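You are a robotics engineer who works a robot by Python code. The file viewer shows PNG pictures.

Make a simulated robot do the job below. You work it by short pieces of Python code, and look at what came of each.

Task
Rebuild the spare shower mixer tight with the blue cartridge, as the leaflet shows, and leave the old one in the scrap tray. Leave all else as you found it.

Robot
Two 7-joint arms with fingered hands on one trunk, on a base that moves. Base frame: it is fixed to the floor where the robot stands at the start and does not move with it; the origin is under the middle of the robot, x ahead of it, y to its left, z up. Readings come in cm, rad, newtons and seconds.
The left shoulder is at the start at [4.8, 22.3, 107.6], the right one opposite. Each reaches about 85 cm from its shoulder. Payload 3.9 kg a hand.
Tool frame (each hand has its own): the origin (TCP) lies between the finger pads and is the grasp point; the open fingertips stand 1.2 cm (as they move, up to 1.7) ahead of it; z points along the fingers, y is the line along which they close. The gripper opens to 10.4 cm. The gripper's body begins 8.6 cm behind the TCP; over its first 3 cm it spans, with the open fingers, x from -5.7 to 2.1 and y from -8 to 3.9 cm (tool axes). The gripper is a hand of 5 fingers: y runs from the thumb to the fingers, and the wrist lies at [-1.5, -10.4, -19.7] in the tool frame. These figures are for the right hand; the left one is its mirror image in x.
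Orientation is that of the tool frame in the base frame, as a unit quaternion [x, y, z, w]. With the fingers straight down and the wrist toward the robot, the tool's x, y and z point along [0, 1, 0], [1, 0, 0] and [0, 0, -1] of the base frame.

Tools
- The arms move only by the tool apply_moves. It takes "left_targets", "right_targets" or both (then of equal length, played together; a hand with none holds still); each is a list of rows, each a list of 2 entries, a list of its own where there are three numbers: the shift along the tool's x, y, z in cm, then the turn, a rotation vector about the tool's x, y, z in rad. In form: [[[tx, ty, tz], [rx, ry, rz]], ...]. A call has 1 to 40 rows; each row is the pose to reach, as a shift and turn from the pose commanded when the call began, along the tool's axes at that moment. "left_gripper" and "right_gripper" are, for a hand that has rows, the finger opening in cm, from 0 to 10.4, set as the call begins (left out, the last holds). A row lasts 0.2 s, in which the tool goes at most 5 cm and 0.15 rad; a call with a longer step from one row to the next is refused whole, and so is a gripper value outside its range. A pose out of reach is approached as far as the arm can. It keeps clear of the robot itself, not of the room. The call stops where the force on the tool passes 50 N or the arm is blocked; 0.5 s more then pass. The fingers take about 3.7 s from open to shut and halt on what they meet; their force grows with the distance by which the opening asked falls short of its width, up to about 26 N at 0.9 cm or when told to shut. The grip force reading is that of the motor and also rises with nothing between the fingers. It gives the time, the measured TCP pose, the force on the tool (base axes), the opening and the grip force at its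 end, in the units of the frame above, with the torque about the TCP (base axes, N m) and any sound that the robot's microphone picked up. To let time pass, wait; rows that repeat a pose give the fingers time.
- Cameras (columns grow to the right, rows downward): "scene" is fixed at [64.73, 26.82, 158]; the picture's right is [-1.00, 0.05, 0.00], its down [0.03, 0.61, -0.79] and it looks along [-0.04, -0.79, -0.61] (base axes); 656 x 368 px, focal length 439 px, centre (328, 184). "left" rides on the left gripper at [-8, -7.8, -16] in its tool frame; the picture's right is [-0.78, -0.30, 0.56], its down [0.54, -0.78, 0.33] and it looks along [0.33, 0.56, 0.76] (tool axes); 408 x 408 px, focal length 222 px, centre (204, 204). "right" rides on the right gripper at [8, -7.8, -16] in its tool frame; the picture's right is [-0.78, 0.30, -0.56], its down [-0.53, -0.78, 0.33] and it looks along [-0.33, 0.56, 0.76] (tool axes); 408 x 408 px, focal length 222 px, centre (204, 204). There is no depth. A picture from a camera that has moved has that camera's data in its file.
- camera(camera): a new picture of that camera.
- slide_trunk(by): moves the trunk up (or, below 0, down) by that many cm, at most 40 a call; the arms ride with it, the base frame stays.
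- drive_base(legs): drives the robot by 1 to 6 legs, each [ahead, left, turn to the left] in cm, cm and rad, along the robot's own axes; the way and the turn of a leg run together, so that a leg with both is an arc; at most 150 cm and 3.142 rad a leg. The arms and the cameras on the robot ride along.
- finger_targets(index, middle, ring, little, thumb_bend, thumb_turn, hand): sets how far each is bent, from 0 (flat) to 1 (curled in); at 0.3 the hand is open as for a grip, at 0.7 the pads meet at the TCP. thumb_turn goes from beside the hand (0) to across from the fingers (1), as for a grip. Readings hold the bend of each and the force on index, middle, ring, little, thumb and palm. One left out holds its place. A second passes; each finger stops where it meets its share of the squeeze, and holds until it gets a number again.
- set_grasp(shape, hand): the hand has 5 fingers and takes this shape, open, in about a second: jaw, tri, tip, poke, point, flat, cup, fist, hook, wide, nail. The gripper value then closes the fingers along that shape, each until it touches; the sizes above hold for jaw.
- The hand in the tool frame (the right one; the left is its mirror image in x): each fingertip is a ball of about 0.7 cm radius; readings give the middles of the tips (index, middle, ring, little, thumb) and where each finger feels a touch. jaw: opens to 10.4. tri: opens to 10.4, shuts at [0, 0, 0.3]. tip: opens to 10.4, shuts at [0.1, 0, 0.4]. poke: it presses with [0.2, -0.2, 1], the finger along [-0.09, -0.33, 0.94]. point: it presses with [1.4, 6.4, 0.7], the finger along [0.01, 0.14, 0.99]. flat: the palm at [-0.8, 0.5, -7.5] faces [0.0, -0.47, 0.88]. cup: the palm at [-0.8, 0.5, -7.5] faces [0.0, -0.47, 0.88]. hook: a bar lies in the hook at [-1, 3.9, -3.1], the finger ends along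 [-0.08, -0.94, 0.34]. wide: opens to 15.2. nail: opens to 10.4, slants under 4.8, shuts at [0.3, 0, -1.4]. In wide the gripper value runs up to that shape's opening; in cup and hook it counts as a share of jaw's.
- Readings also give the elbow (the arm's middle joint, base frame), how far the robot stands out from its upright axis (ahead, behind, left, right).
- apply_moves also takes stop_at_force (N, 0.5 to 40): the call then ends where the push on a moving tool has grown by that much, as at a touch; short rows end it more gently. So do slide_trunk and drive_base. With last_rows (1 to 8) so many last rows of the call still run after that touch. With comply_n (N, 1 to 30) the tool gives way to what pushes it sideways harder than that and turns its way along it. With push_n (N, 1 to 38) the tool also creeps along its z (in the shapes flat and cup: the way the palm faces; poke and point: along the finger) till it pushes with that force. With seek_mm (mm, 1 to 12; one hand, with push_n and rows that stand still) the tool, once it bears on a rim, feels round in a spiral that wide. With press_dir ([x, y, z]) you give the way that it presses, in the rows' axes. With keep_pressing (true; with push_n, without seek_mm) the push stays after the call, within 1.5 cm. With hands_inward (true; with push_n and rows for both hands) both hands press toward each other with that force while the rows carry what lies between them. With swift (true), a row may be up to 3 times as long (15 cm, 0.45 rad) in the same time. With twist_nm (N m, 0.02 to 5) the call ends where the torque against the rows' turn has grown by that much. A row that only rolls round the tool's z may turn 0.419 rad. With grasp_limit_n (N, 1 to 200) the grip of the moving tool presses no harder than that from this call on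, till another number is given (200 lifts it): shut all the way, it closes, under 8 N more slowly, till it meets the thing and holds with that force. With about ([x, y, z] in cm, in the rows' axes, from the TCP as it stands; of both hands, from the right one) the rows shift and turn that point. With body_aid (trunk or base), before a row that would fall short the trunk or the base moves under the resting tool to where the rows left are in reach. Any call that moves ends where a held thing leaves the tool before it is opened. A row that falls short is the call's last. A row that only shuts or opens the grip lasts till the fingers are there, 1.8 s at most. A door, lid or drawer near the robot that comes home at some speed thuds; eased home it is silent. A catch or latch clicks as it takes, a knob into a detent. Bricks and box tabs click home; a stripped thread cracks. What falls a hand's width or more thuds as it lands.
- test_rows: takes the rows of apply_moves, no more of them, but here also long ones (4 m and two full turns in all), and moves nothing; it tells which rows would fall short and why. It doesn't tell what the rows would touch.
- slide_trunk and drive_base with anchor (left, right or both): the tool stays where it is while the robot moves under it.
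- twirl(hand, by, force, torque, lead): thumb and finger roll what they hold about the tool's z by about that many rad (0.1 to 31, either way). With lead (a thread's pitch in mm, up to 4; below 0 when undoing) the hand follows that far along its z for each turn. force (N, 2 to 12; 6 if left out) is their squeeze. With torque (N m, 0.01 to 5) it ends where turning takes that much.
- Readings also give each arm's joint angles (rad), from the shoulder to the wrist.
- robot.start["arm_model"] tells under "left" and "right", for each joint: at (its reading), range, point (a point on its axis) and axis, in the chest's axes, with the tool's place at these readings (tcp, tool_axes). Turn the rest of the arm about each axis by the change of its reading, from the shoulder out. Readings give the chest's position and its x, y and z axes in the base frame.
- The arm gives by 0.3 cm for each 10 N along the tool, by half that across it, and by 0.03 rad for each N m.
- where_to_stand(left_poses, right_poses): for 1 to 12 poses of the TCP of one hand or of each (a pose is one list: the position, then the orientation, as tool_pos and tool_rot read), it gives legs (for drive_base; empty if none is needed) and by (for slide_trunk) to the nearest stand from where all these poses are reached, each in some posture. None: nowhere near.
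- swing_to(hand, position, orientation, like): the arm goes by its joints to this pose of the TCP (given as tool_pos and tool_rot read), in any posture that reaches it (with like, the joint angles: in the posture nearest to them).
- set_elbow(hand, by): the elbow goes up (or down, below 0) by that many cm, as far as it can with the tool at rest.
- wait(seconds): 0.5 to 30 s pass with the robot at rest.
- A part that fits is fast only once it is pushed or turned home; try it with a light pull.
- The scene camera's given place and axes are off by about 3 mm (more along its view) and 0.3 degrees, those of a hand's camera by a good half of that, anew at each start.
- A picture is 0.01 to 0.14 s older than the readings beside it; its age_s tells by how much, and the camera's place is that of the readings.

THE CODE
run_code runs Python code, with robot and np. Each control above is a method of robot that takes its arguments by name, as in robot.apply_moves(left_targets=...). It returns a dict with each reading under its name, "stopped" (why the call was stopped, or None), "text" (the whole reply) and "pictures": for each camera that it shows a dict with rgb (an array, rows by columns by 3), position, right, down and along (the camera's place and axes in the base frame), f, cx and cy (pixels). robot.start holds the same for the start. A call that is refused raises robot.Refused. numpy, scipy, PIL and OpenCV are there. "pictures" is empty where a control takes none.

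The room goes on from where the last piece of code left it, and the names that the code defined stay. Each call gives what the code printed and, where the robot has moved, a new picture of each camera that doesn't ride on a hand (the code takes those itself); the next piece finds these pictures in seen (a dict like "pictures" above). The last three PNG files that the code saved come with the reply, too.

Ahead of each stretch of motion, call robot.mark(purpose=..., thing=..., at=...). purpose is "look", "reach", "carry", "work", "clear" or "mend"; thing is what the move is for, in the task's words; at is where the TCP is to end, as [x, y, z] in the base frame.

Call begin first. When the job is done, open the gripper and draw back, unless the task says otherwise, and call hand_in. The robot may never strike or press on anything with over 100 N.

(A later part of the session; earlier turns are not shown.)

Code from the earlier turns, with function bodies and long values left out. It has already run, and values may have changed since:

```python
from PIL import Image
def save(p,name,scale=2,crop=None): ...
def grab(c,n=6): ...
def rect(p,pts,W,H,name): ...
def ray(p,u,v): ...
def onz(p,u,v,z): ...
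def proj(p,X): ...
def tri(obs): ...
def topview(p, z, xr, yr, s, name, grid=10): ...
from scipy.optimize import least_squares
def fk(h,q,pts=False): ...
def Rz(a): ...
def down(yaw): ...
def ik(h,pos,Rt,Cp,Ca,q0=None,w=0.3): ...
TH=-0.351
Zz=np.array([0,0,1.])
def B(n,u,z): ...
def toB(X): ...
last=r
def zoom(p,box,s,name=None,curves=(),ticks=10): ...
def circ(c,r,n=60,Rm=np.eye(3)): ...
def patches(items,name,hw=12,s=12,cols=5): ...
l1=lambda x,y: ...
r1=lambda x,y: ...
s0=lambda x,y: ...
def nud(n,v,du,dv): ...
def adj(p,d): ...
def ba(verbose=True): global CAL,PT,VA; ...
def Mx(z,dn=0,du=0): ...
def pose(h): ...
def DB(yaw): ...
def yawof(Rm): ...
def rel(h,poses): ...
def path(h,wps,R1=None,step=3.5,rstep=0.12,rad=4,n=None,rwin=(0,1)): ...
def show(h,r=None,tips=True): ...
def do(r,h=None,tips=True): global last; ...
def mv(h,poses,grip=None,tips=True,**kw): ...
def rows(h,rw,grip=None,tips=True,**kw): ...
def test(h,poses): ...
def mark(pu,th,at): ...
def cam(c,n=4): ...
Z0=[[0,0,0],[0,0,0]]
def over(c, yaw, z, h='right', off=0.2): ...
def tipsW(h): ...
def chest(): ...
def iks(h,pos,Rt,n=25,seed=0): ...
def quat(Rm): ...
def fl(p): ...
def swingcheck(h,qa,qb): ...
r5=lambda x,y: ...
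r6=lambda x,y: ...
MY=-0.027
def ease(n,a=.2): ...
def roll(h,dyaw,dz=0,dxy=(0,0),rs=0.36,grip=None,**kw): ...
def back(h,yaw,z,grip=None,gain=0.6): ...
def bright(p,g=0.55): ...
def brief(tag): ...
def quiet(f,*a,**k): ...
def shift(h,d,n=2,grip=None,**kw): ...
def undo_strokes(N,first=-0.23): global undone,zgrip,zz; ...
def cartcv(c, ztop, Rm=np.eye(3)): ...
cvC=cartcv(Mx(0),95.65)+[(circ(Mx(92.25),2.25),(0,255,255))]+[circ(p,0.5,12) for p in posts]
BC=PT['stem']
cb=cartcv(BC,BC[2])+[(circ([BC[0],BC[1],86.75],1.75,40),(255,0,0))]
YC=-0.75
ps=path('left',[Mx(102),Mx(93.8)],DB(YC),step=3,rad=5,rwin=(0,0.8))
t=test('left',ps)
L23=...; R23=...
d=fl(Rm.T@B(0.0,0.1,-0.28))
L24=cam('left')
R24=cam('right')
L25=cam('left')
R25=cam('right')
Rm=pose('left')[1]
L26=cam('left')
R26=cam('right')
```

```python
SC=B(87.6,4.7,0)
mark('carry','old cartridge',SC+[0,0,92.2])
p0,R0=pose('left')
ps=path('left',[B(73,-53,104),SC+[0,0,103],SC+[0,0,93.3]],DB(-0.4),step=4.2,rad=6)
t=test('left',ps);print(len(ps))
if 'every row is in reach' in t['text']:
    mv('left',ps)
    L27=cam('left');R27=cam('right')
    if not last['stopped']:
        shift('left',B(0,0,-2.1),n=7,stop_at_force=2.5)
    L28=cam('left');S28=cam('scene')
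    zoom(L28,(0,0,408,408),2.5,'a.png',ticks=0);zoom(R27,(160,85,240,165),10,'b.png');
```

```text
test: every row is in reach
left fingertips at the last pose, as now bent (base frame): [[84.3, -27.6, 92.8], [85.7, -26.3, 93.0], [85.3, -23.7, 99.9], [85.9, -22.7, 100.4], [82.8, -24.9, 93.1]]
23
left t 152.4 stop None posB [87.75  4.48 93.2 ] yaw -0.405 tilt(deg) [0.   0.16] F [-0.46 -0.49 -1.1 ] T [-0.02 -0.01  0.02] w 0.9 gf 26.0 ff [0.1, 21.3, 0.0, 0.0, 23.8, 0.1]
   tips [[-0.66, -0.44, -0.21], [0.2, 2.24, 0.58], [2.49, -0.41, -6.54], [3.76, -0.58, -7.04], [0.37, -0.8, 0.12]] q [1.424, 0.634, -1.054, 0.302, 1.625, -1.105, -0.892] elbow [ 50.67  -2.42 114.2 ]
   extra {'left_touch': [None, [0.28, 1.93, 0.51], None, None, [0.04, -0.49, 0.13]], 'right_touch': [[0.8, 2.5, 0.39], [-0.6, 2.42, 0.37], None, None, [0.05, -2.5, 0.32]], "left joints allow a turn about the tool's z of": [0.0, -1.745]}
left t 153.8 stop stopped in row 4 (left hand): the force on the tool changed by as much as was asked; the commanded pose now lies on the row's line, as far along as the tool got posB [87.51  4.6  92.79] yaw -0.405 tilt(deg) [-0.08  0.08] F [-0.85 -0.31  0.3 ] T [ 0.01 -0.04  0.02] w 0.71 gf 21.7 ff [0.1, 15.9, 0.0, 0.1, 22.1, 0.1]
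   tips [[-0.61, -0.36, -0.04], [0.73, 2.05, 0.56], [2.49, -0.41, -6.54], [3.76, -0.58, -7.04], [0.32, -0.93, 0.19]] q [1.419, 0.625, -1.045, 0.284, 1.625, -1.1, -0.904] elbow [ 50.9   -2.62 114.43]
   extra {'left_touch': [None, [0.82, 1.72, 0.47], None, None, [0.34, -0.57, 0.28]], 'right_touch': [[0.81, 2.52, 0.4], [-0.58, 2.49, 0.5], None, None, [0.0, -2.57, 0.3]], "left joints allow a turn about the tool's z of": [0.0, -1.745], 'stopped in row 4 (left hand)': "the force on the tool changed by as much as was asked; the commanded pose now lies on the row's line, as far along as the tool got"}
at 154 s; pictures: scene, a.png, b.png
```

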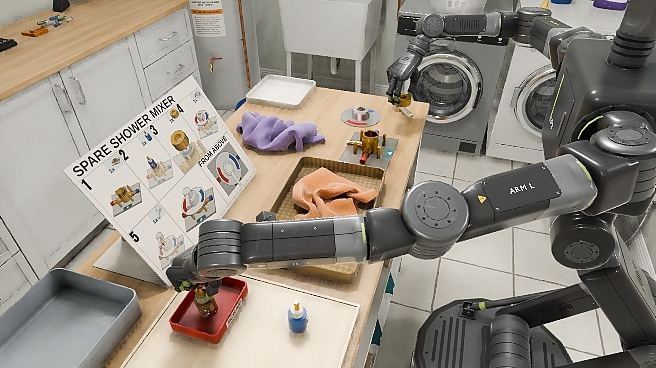

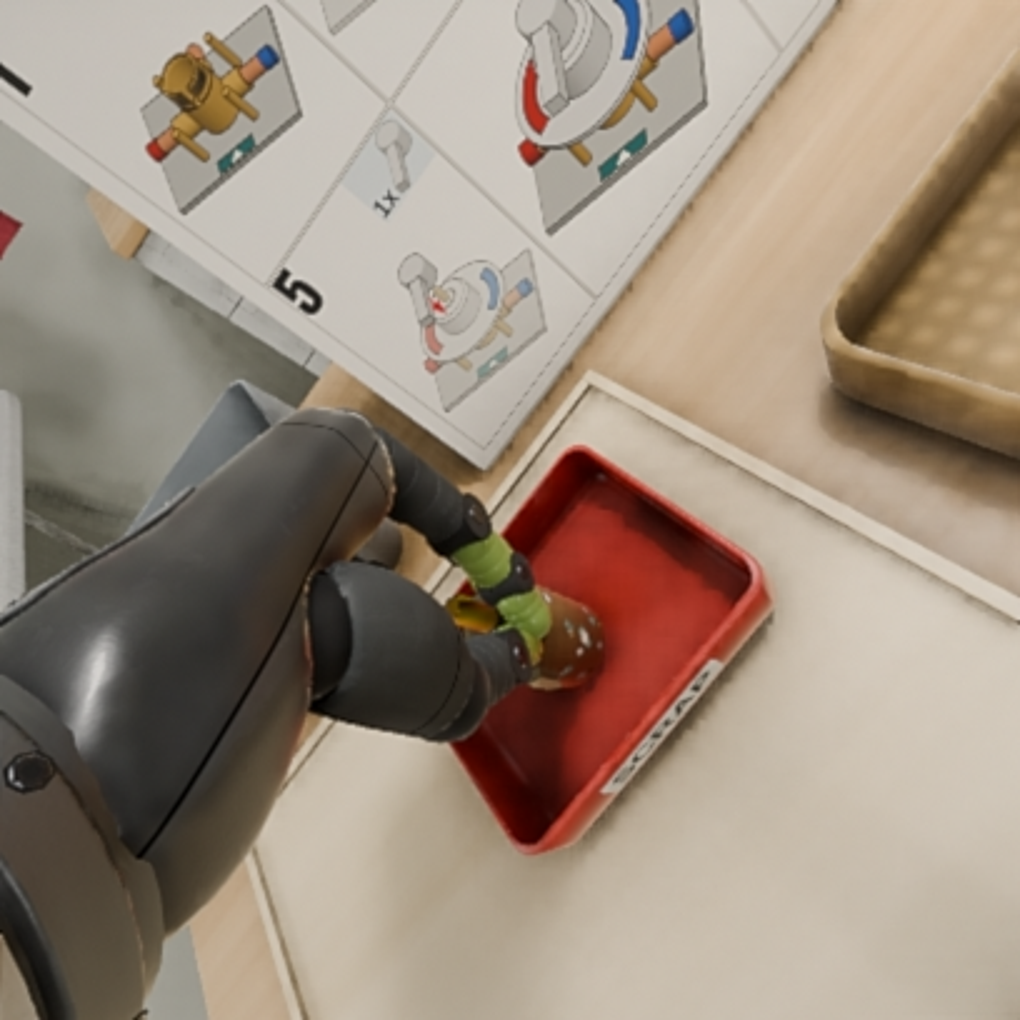

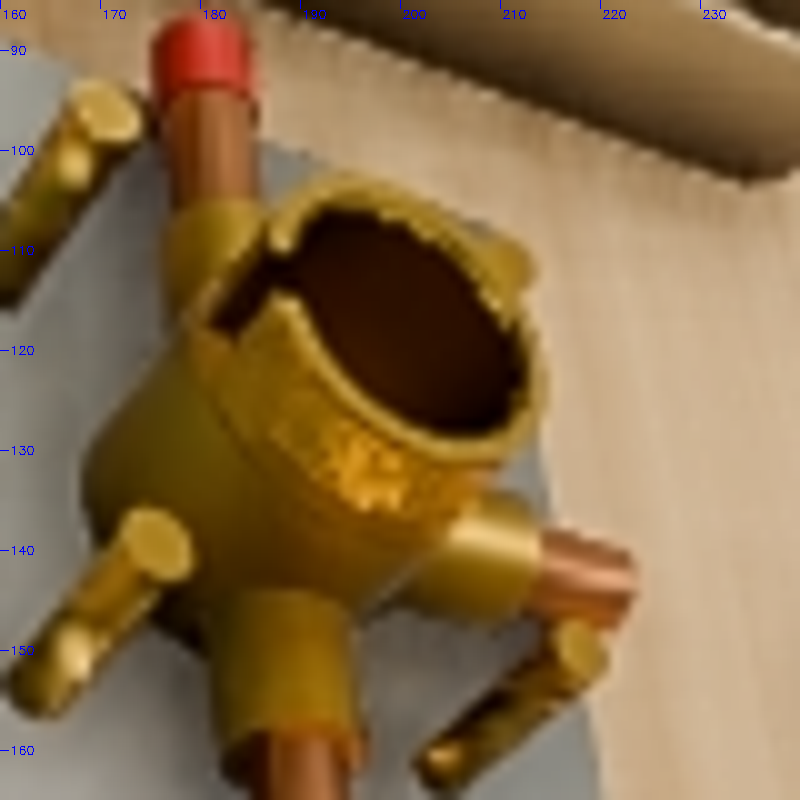

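```python
mark('clear','old cartridge',SC+[0,0,99])
rows('left',[Z0],grip=5.6)
L29=cam('left')
YB=-0.95
BCp=np.r_[BC[:2],0]
mark('reach','blue cartridge',BCp+[0,0,90.4])
ps=path('left',[SC+[0,0,100.5],BCp+[0,0,101],BCp+[0,0,95.5]],DB(YB),step=3.5,rad=4,rwin=(0.25,0.95))
t=test('left',ps)
if 'every row is in reach' in t['text']:
    mv('left',ps)
    L30=cam('left');S30=cam('scene')
    tp=[(t,(255,255,0)) for t in tipsW('left')]
    zoom(L30,(165,195,305,315),7,'a.png',cb+tp);zoom(S30,(150,250,340,360),6,'b.png',cb+tp)
zoom(L29,(140,160,320,350),4,'c.png');
```

```text
left t 155.5 stop None posB [87.52  4.65 92.78] yaw -0.405 tilt(deg) [0.   0.16] F [ 1.14  0.1  -0.3 ] T [0.04 0.01 0.01] w 5.7 gf 0.1 ff [0.1, 0.1, 0.0, 0.0, 0.0, 0.0]
   tips [[-0.8, 3.51, 0.4], [0.84, 3.59, 0.41], [2.47, -0.68, -5.42], [3.71, -0.84, -6.23], [-0.1, -3.62, 0.27]] q [1.422, 0.62, -1.044, 0.272, 1.625, -1.1, -0.915] elbow [ 50.79  -2.69 114.7 ]
   extra {'left_mean force': [-0.15, -0.06, 0.37], 'right_mean force': [0.06, 0.11, -1.03], 'right_touch': [[0.85, 2.5, 0.37], [-0.68, 2.49, 0.39], None, None, [-0.1, -2.47, 0.32]], "left joints allow a turn about the tool's z of": [0.0, -1.745]}
test: every row is in reach
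left fingertips at the last pose, as now bent (base frame): [[67.7, -25.5, 94.9], [69.2, -25.2, 94.9], [69.7, -20.6, 100.8], [70.8, -20.1, 101.5], [66.5, -18.4, 95.0]]
left t 158.7 stop None posB [70.69  2.61 95.37] yaw -0.949 tilt(deg) [-0.05 -0.15] F [-0.03 -0.22  0.4 ] T [-0.    0.01  0.02] w 5.7 gf 0.0 ff [0.1, 0.0, 0.1, 0.1, 0.1, 0.1]
   tips [[-0.92, 3.47, 0.46], [0.88, 3.68, 0.35], [2.47, -0.68, -5.42], [3.71, -0.84, -6.23], [-0.1, -3.62, 0.27]] q [1.114, 1.218, -0.976, 1.267, 1.916, -1.276, -1.021] elbow [ 35.63   9.73 113.2 ]
   extra {'right_touch': [[0.84, 2.51, 0.46], [-0.56, 2.56, 0.38], None, None, [0.05, -2.52, 0.31]], "left joints allow a turn about the tool's z of": [1.222, -4.014]}
at 159 s; pictures: scene, a.png, b.png, c.png
```

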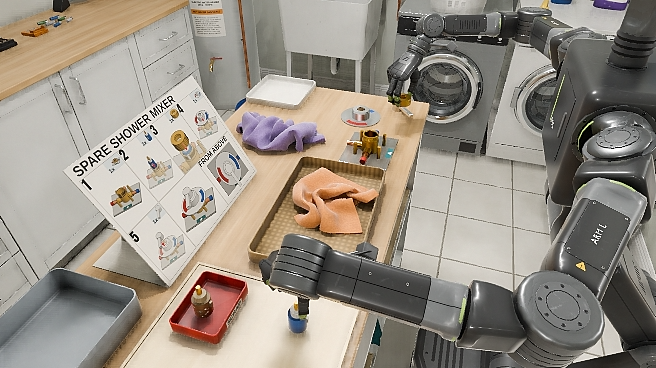

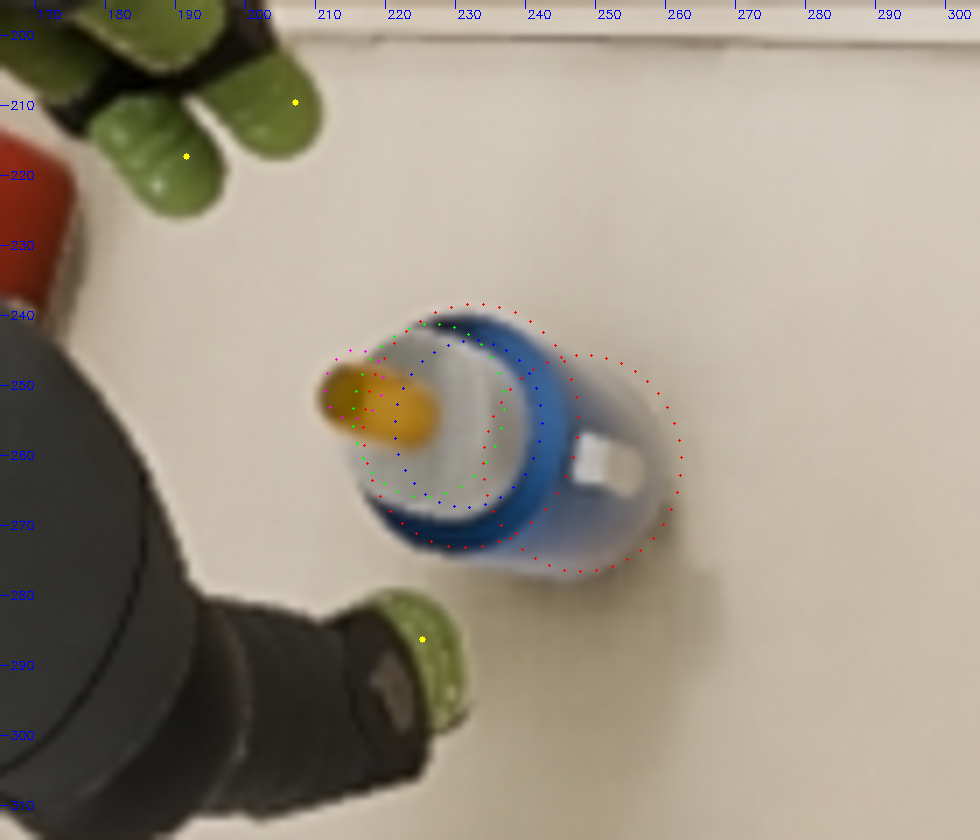

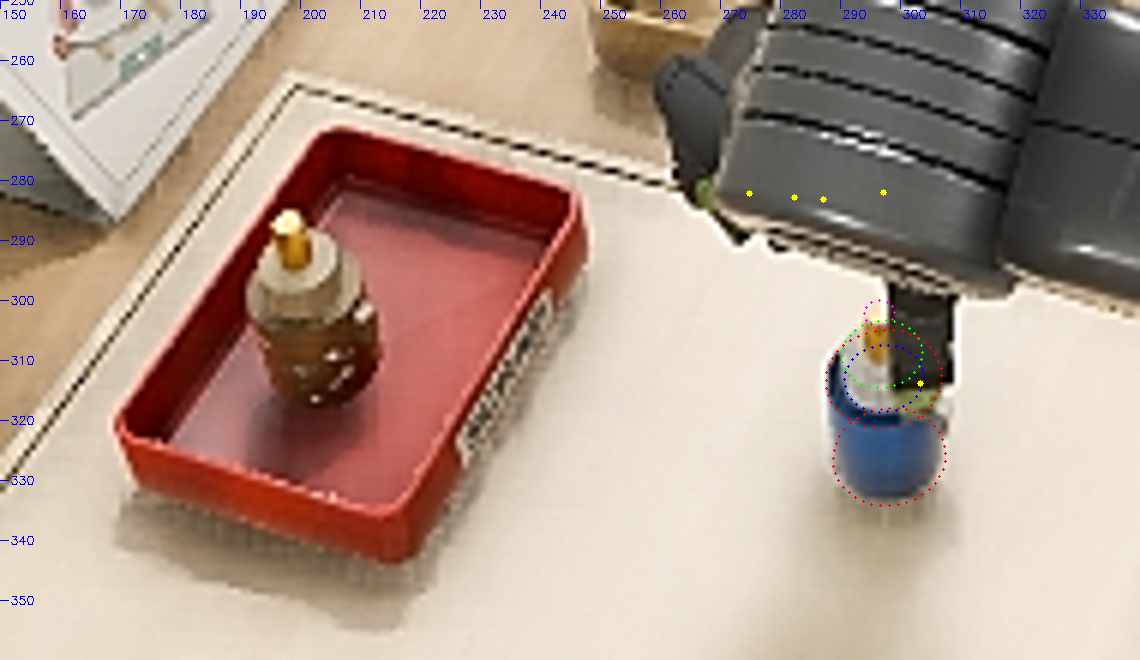

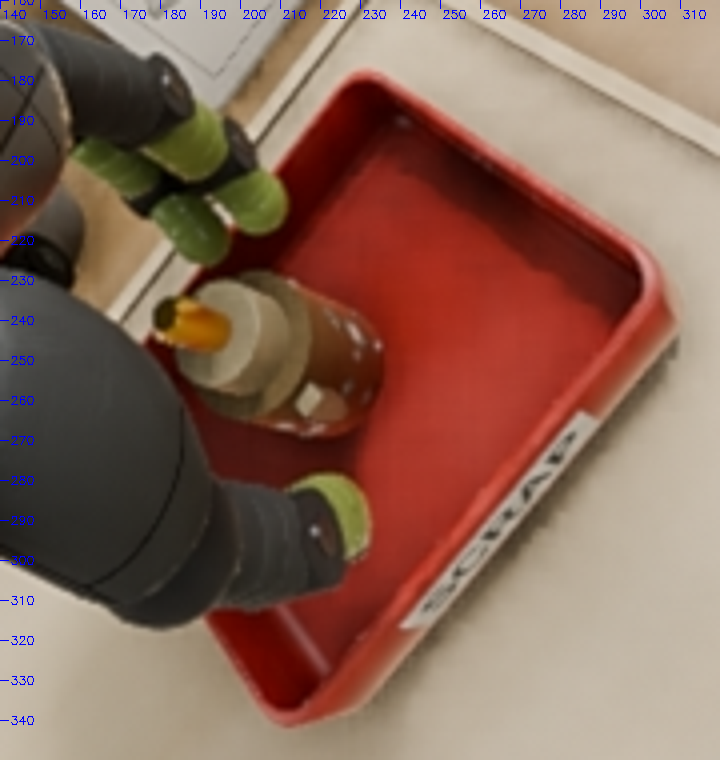

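```python
mv('left',path('left',[B(70.8,2.85,90.33)],DB(YB),step=2))
L31=cam('left')
rows('left',[Z0],grip=0,grasp_limit_n=15)
L32=cam('left');S32=cam('scene')
Image.fromarray(np.hstack([zoom(bright(p,.7),(155,190,265,300),7,None,cb) for p in [L31,L32]])).save('a.png')
```

```text
left t 159.8 stop None posB [71.    2.86 90.28] yaw -0.949 tilt(deg) [-0.05 -0.15] F [ 0.19  0.07 -0.1 ] T [-0.01 -0.   -0.04] w 5.7 gf 0.1 ff [0.0, 0.0, 0.1, 0.1, 0.0, 0.1]
   tips [[-0.92, 3.47, 0.46], [0.88, 3.68, 0.35], [2.47, -0.68, -5.42], [3.71, -0.84, -6.23], [-0.1, -3.62, 0.27]] q [1.044, 1.19, -1.023, 1.211, 1.948, -1.18, -1.11] elbow [ 35.79   9.52 112.03]
   extra {'right_touch': [[0.81, 2.54, 0.4], [-0.53, 2.54, 0.39], None, None, [0.0, -2.51, 0.29]], "left joints allow a turn about the tool's z of": [1.222, -4.014]}
left t 161.7 stop None posB [70.97  2.82 90.29] yaw -0.949 tilt(deg) [-0.05 -0.15] F [-0.31 -0.33 -0.1 ] T [-0.01  0.01 -0.03] w 2.6 gf 15.5 ff [7.5, 6.6, 0.0, 0.0, 14.1, 0.0]
   tips [[-0.81, 1.97, 0.46], [0.85, 1.77, 0.37], [2.54, -0.77, -5.95], [3.46, -0.83, -6.52], [0.0, -2.25, 0.28]] q [1.042, 1.19, -1.023, 1.213, 1.948, -1.18, -1.108] elbow [ 36.07   9.46 112.29]
   extra {'left_mean force': [-0.1, -0.48, 0.02], 'left_touch': [[-0.63, 1.64, 0.48], [0.7, 1.45, 0.44], None, None, [-0.06, -1.78, 0.32]], 'right_mean force': [-0.02, 0.01, -1.08], 'right_touch': [[0.67, 2.48, 0.37], [-0.7, 2.56, 0.42], None, None, [-0.04, -2.53, 0.3]], "left joints allow a turn about the tool's z of": [1.222, -4.014]}
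at 162 s; pictures: scene, a.png
```

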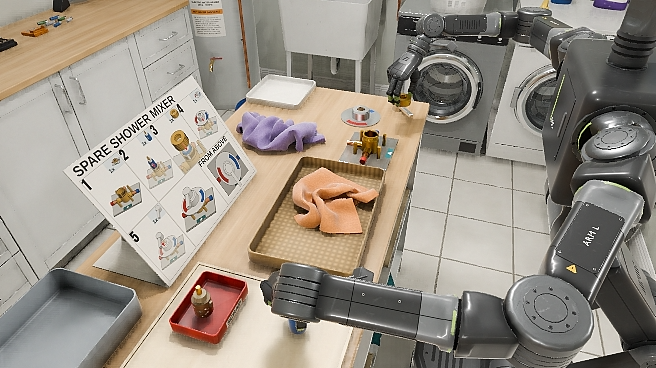

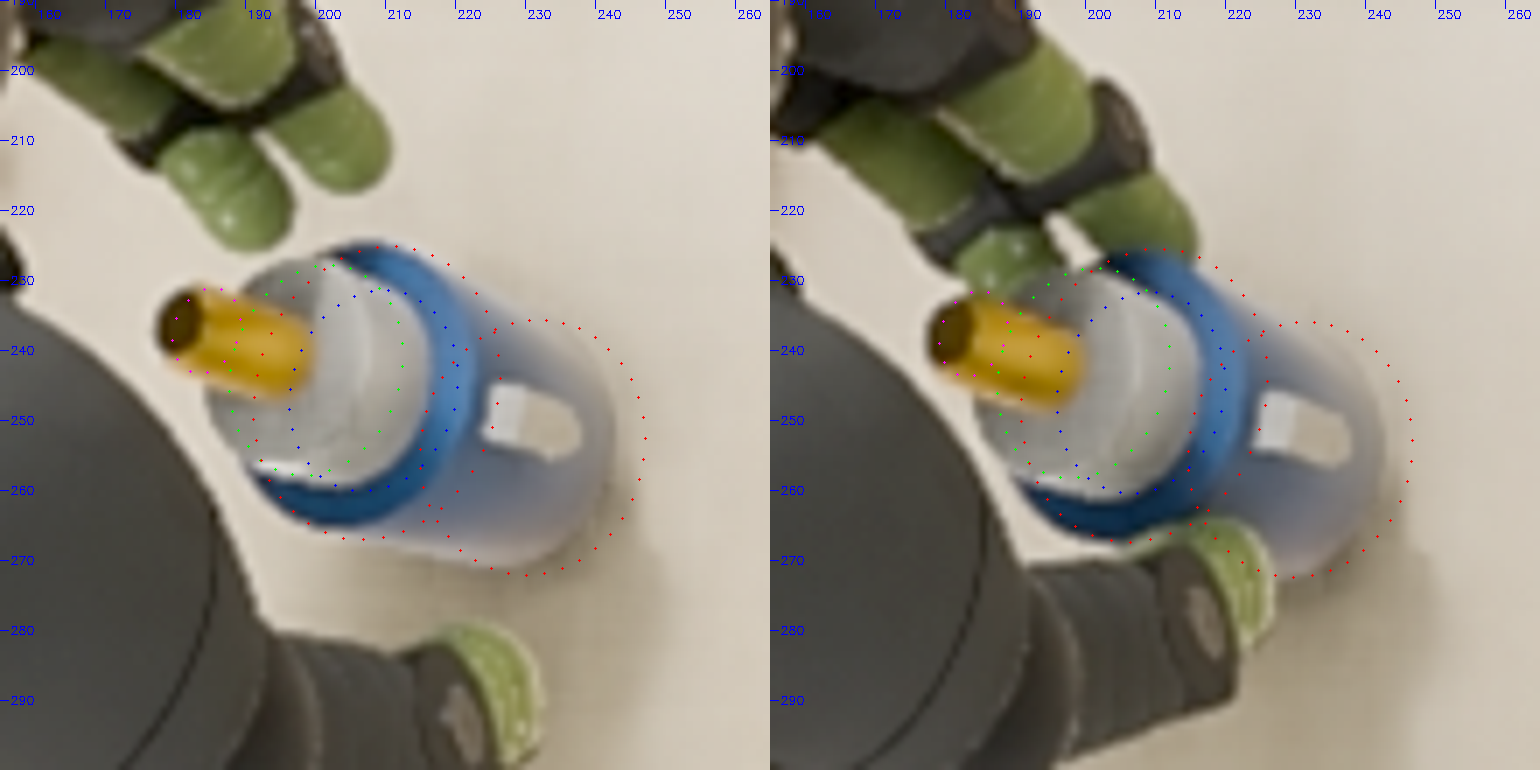

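```python
def keycv(c,ztop,ang,r=2.12,w=0.3,z1=3.6,z2=5.0):
    d=Rz(TH+ang)@np.array([-1,0,0.]);s=Rz(TH+ang)@np.array([0,1,0.]);b=np.array([c[0],c[1],ztop])
    pts=[b+d*r+s*sg*w-Zz*z for sg in(-1,1) for z in np.linspace(z1,z2,8)]+[b+d*rr+s*sg*w-Zz*z1 for sg in(-1,1) for rr in np.linspace(1.75,r,4)]
    return [(np.array(pts),(255,0,0))]
def fitaxis(p,uvs,z,r):
    X=np.array([onz(p,u,v,z)[:2] for u,v in uvs])
    s=least_squares(lambda c:np.linalg.norm(X-c,axis=1)-r,X.mean(0));return np.r_[s.x,z],s.fun
f32=lambda x,y:(155+(x-770)/7,190+y/7)
c32,e=fitaxis(L32,[f32(*a) for a in [(1140,248),(1200,266),(1236,320),(1243,390),(1215,480),(1160,527),(1100,540),(1050,522),(1020,487)]],90.7,1.75);print(toB(c32),e)
f23=lambda x,y:(150+x/7,190+y/7)
c23,e=fitaxis(L23,[f23(*a) for a in [(470,259),(400,278),(560,288),(607,360),(614,430),(400,588),(340,520),(318,440)]],92.25,2.25);print(toB(c23),e)
o=[zoom(bright(L32,.7),(175,215,255,285),9,None,cartcv(c32,93.85)+keycv(c32,93.85,0)),zoom(bright(L23,.7),(180,220,260,290),9,None,cartcv(c23,95.7)+keycv(c23,95.7,MY))]
Image.fromarray(np.hstack(o)).save('a.png')
```

```text
[71.13  2.77 90.7 ] [ 0.03  0.05  0.01 -0.02  0.03  0.    0.01  0.03  0.03]
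[ 71.84 -59.51  92.25] [-0.03  0.06 -0.01  0.03  0.04  0.04 -0.03  0.04]
at 162 s; pictures: a.png
```

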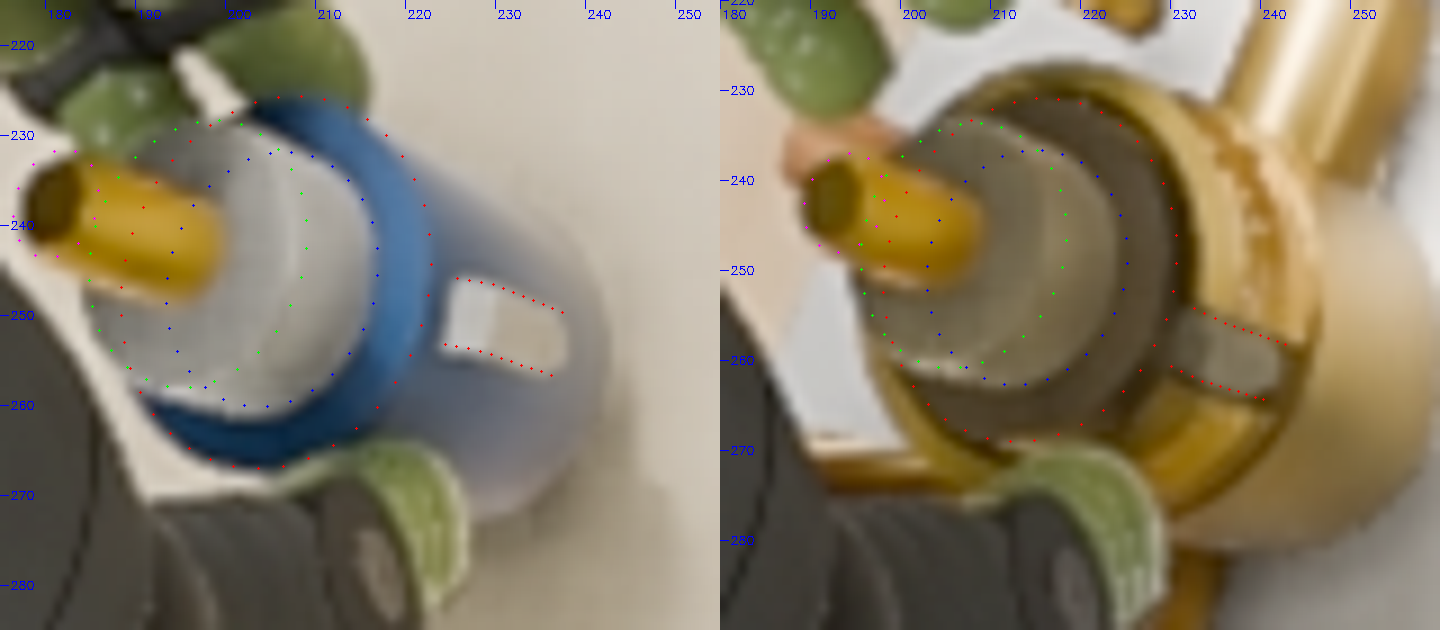

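```python
YI=-0.976;INS=B(71.68,-59.46,0)
mark('carry','blue cartridge',INS+[0,0,93.6])
p0,R0=pose('left')
ps=path('left',[np.r_[p0[:2],102],INS+[0,0,102.5],INS+[0,0,96.7]],DB(YI),step=4,rad=5)
t=test('left',ps);print(len(ps))
if 'every row is in reach' in t['text']:
    mv('left',ps)
    L33=cam('left');R33=cam('right');S33=cam('scene')
    p,Rm=pose('left');cc=p+B(0.16,-0.05,0)
    cvh=cartcv(cc,p[2]+3.56)+keycv(cc,p[2]+3.56,MY)+[(circ(cc-[0,0,3.3],1.75),(255,0,0)),(circ(c23,2.25),(0,255,255))]
    zoom(bright(L33,.7),(165,205,285,305),8,'a.png',cvh);zoom(bright(R33,.7),(160,60,265,165),9,'b.png',cvh)
    zoom(S33,(345,105,395,165),14,'c.png',cvh)
```

```text
test: every row is in reach
left fingertips at the last pose, as now bent (base frame): [[46.8, -82.6, 96.2], [48.4, -82.0, 96.2], [49.3, -79.1, 102.6], [50.3, -78.9, 103.2], [46.5, -78.3, 96.3]]
24
left t 167.8 stop None posB [ 71.85 -59.53  96.69] yaw -0.977 tilt(deg) [-0.15  0.05] F [ 0.19  0.07 -0.3 ] T [-0.01  0.01  0.01] w 2.55 gf 15.0 ff [7.2, 7.5, 0.0, 0.0, 14.5, 0.1]
   tips [[-0.73, 1.92, 0.37], [0.85, 1.77, 0.37], [2.5, -0.4, -6.59], [3.73, -0.65, -7.0], [0.13, -2.28, 0.32]] q [1.401, 0.016, -1.34, 1.311, 1.131, -1.108, 0.307] elbow [ 55.93 -21.68 112.27]
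   extra {'left_touch': [[-0.57, 1.51, 0.43], [0.72, 1.51, 0.39], None, None, [0.01, -1.92, 0.33]], 'right_touch': [[0.8, 2.47, 0.44], [-0.67, 2.47, 0.35], None, None, [-0.09, -2.52, 0.27]], "left joints allow a turn about the tool's z of": [1.047, -1.571]}
at 168 s; pictures: scene, a.png, b.png, c.png
```

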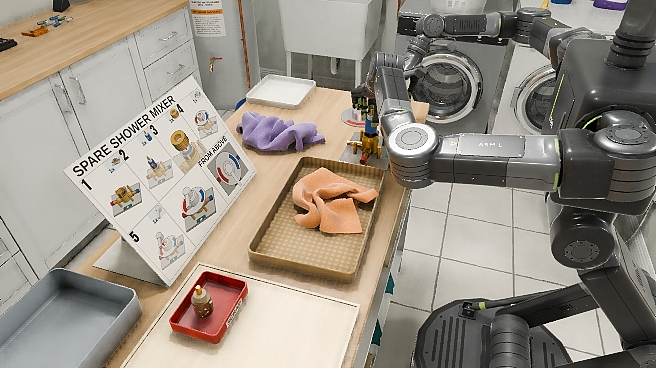

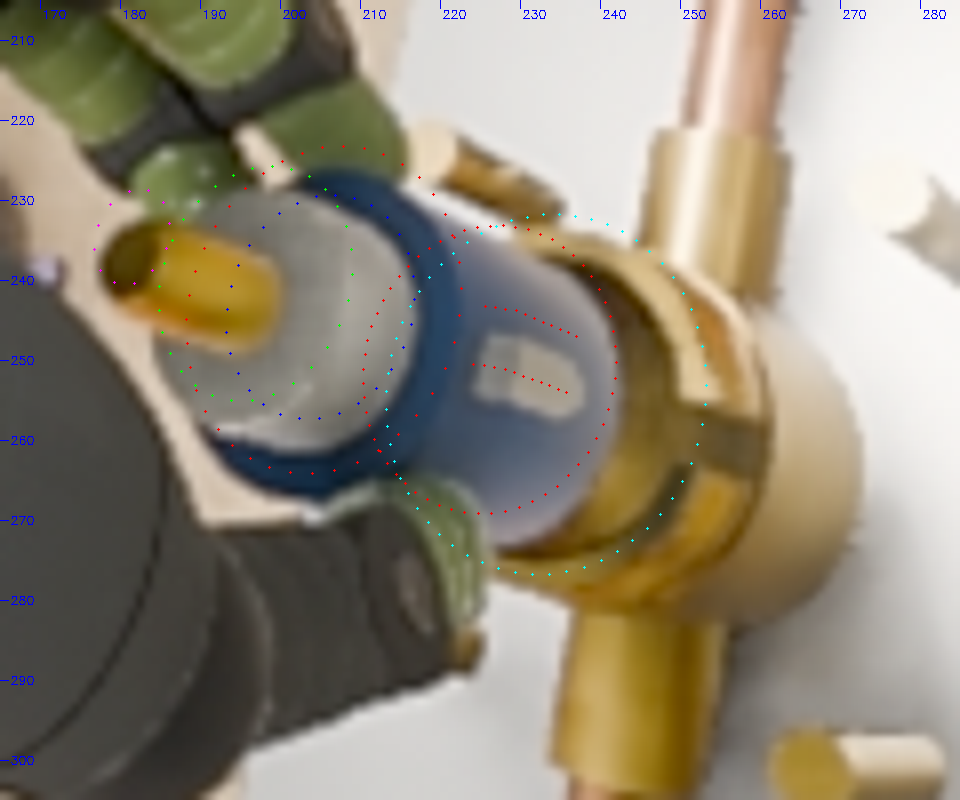

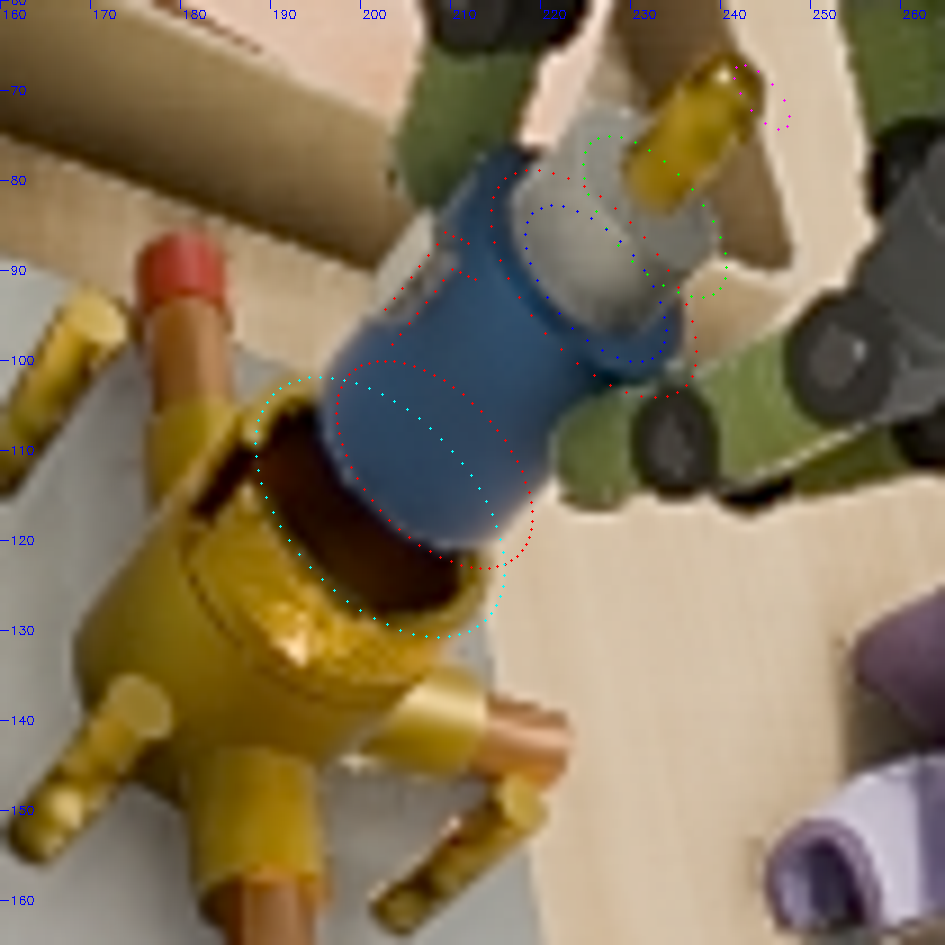

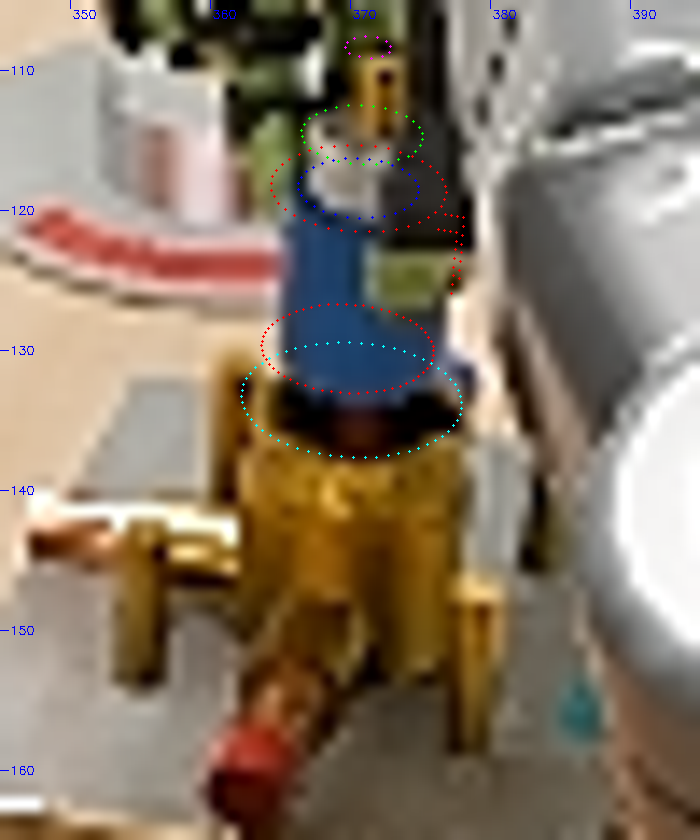

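```python
f33=lambda x,y:(165+x/8,205+y/8)
dz=L33['position'][2]-L32['position'][2]
cA,e=fitaxis(L33,[f33(*a) for a in [(340,170),(410,190),(450,248),(461,320),(438,420),(385,475),(310,497),(250,480),(210,440)]],90.7+dz,1.75);print(toB(cA),e)
cR,e=fitaxis(L33,[f33(*a) for a in [(545,224),(630,246),(685,305),(703,390),(690,470),(620,553),(540,576)]],92.25,2.25);print(toB(cR),e)
print(toB(cR-cA))
cvh=cartcv(cA,93.85+dz)+keycv(cA,93.85+dz,MY)+[(circ(cA-[0,0,3.6],1.75),(255,0,0)),(circ(cR,2.25),(0,255,255))]+keycv(cR,95.85,MY,r=2.25,w=0.4)
zoom(bright(L33,.7),(165,205,285,305),9,'a.png',cvh);
```

```text
[ 71.88 -59.32  97.19] [-0.03  0.   -0.03 -0.04  0.04  0.01 -0.03 -0.03 -0.02]
[ 71.87 -59.43  92.25] [-0.05 -0.02  0.02 -0.01  0.02 -0.01 -0.05]
[-0.01 -0.11 -4.94]
at 168 s; pictures: a.png
```

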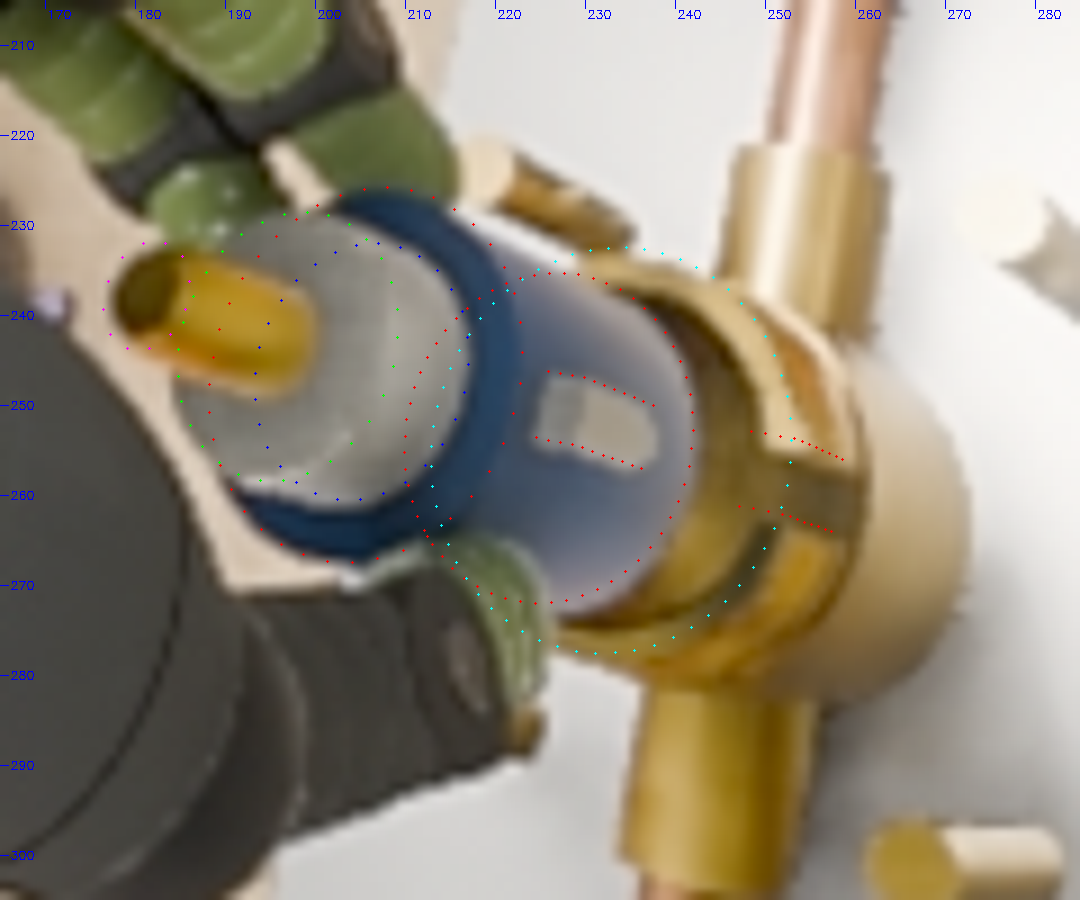

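```python
Rm=pose('left')[1]
rows('left',[[fl(Rm.T@B(-0.02,-0.07,-z)),[0,0,0.02]] for z in [0.4,0.8,1.2,1.6,2.0,2.4,2.8,3.15]],stop_at_force=5)
L34=cam('left');R34=cam('right')
zoom(bright(L34,.7),(165,205,285,305),8,'a.png');zoom(bright(R34,.7),(160,60,265,165),9,'b.png');
```

```text
left t 169.8 stop None posB [ 71.85 -59.48  93.39] yaw -0.993 tilt(deg) [-0.05  0.1 ] F [-0.12 -0.26 -0.3 ] T [-0.02 -0.02  0.  ] w 2.55 gf 15.0 ff [9.0, 6.8, 0.0, 0.0, 14.9, 0.0]
   tips [[-0.95, 1.92, 0.39], [0.87, 1.8, 0.44], [2.5, -0.4, -6.59], [3.73, -0.65, -7.0], [0.0, -2.44, 0.32]] q [1.346, 0.014, -1.365, 1.292, 1.103, -1.059, 0.276] elbow [ 55.47 -21.78 110.62]
   extra {'left_touch': [[-0.66, 1.44, 0.34], [0.61, 1.36, 0.35], None, None, [-0.14, -1.93, 0.26]], 'right_touch': [[0.82, 2.46, 0.48], [-0.7, 2.47, 0.34], None, None, [-0.11, -2.5, 0.31]], "left joints allow a turn about the tool's z of": [1.047, -1.571]}
at 170 s; pictures: scene, a.png, b.png
```

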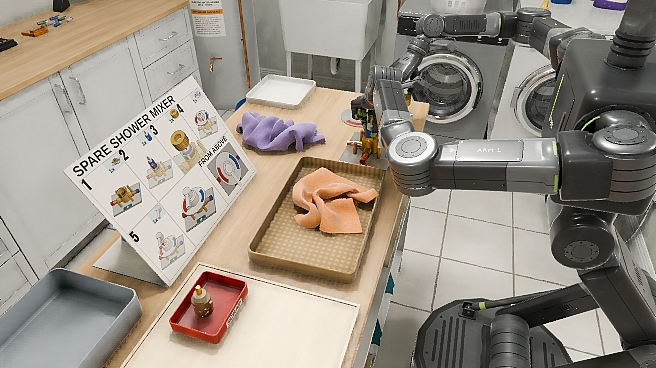

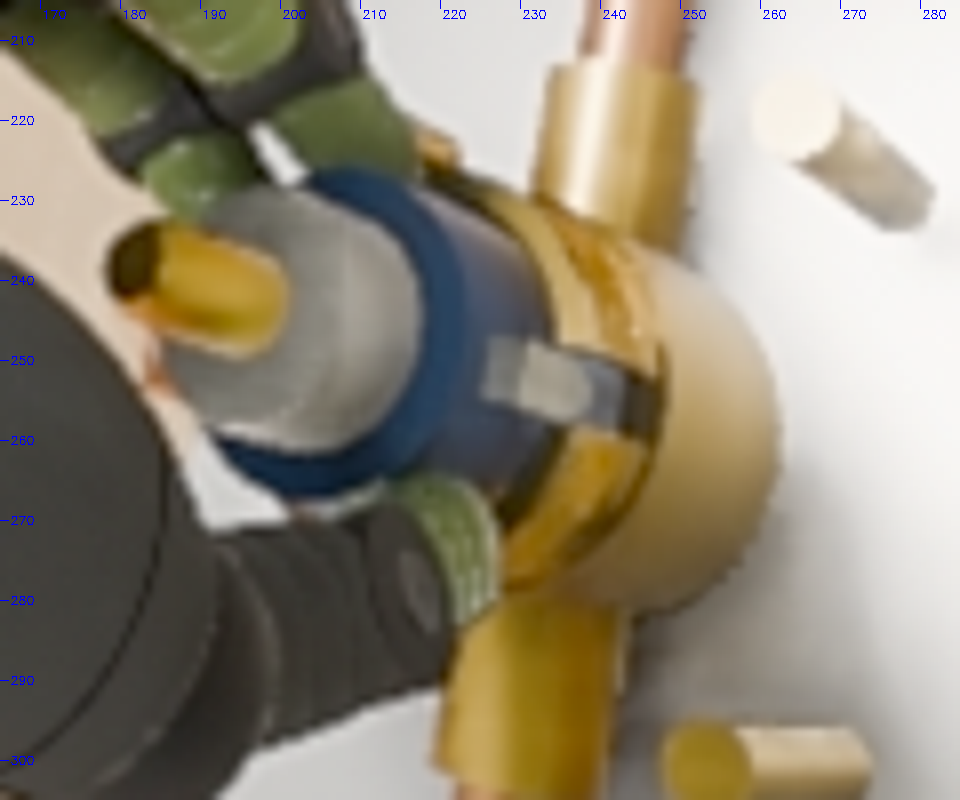

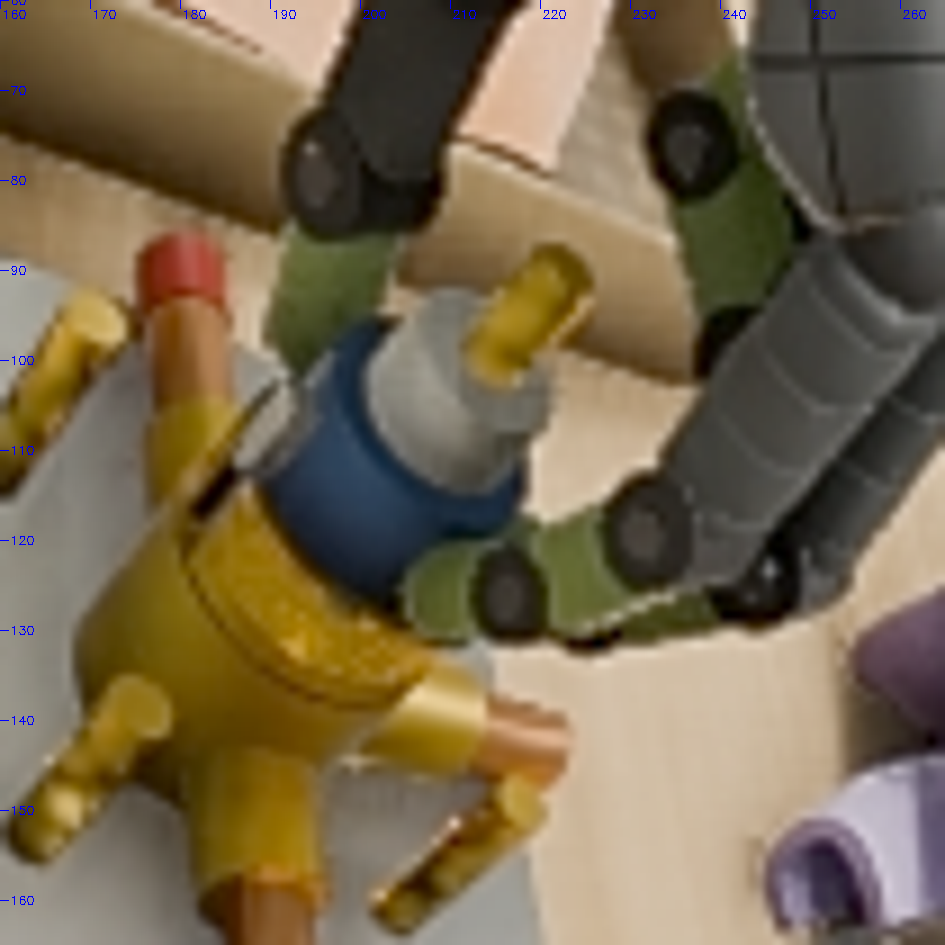

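```python
rows('left',[Z0],grip=4.2)
L35=cam('left');R35=cam('right')
Image.fromarray(np.hstack([zoom(bright(p,.7),(170,215,270,295),7.5,None) for p in [L23,L35]])).save('a.png')
Image.fromarray(np.hstack([zoom(bright(p,.7),(160,80,230,155),11,None) for p in [R23,R35]])).save('b.png')
```

```text
left t 171.4 stop None posB [ 71.96 -59.49  93.57] yaw -0.993 tilt(deg) [-0.05  0.1 ] F [-0.34 -0.23  0.6 ] T [-0.03  0.04  0.01] w 4.13 gf 0.0 ff [0.0, 0.1, 0.0, 0.0, 0.0, 0.0]
   tips [[-0.79, 2.77, 0.41], [0.96, 2.8, 0.36], [2.51, -0.61, -5.64], [3.72, -0.87, -6.25], [0.04, -2.88, 0.26]] q [1.347, 0.014, -1.363, 1.292, 1.103, -1.059, 0.276] elbow [ 55.47 -21.78 110.62]
   extra {'left_mean force': [-0.2, -0.09, -0.26], 'right_mean force': [0.03, 0.0, -1.19], 'right_touch': [[0.79, 2.56, 0.39], [-0.66, 2.52, 0.4], None, None, [-0.04, -2.48, 0.32]], "left joints allow a turn about the tool's z of": [1.047, -1.571]}
at 171 s; pictures: scene, a.png, b.png
```

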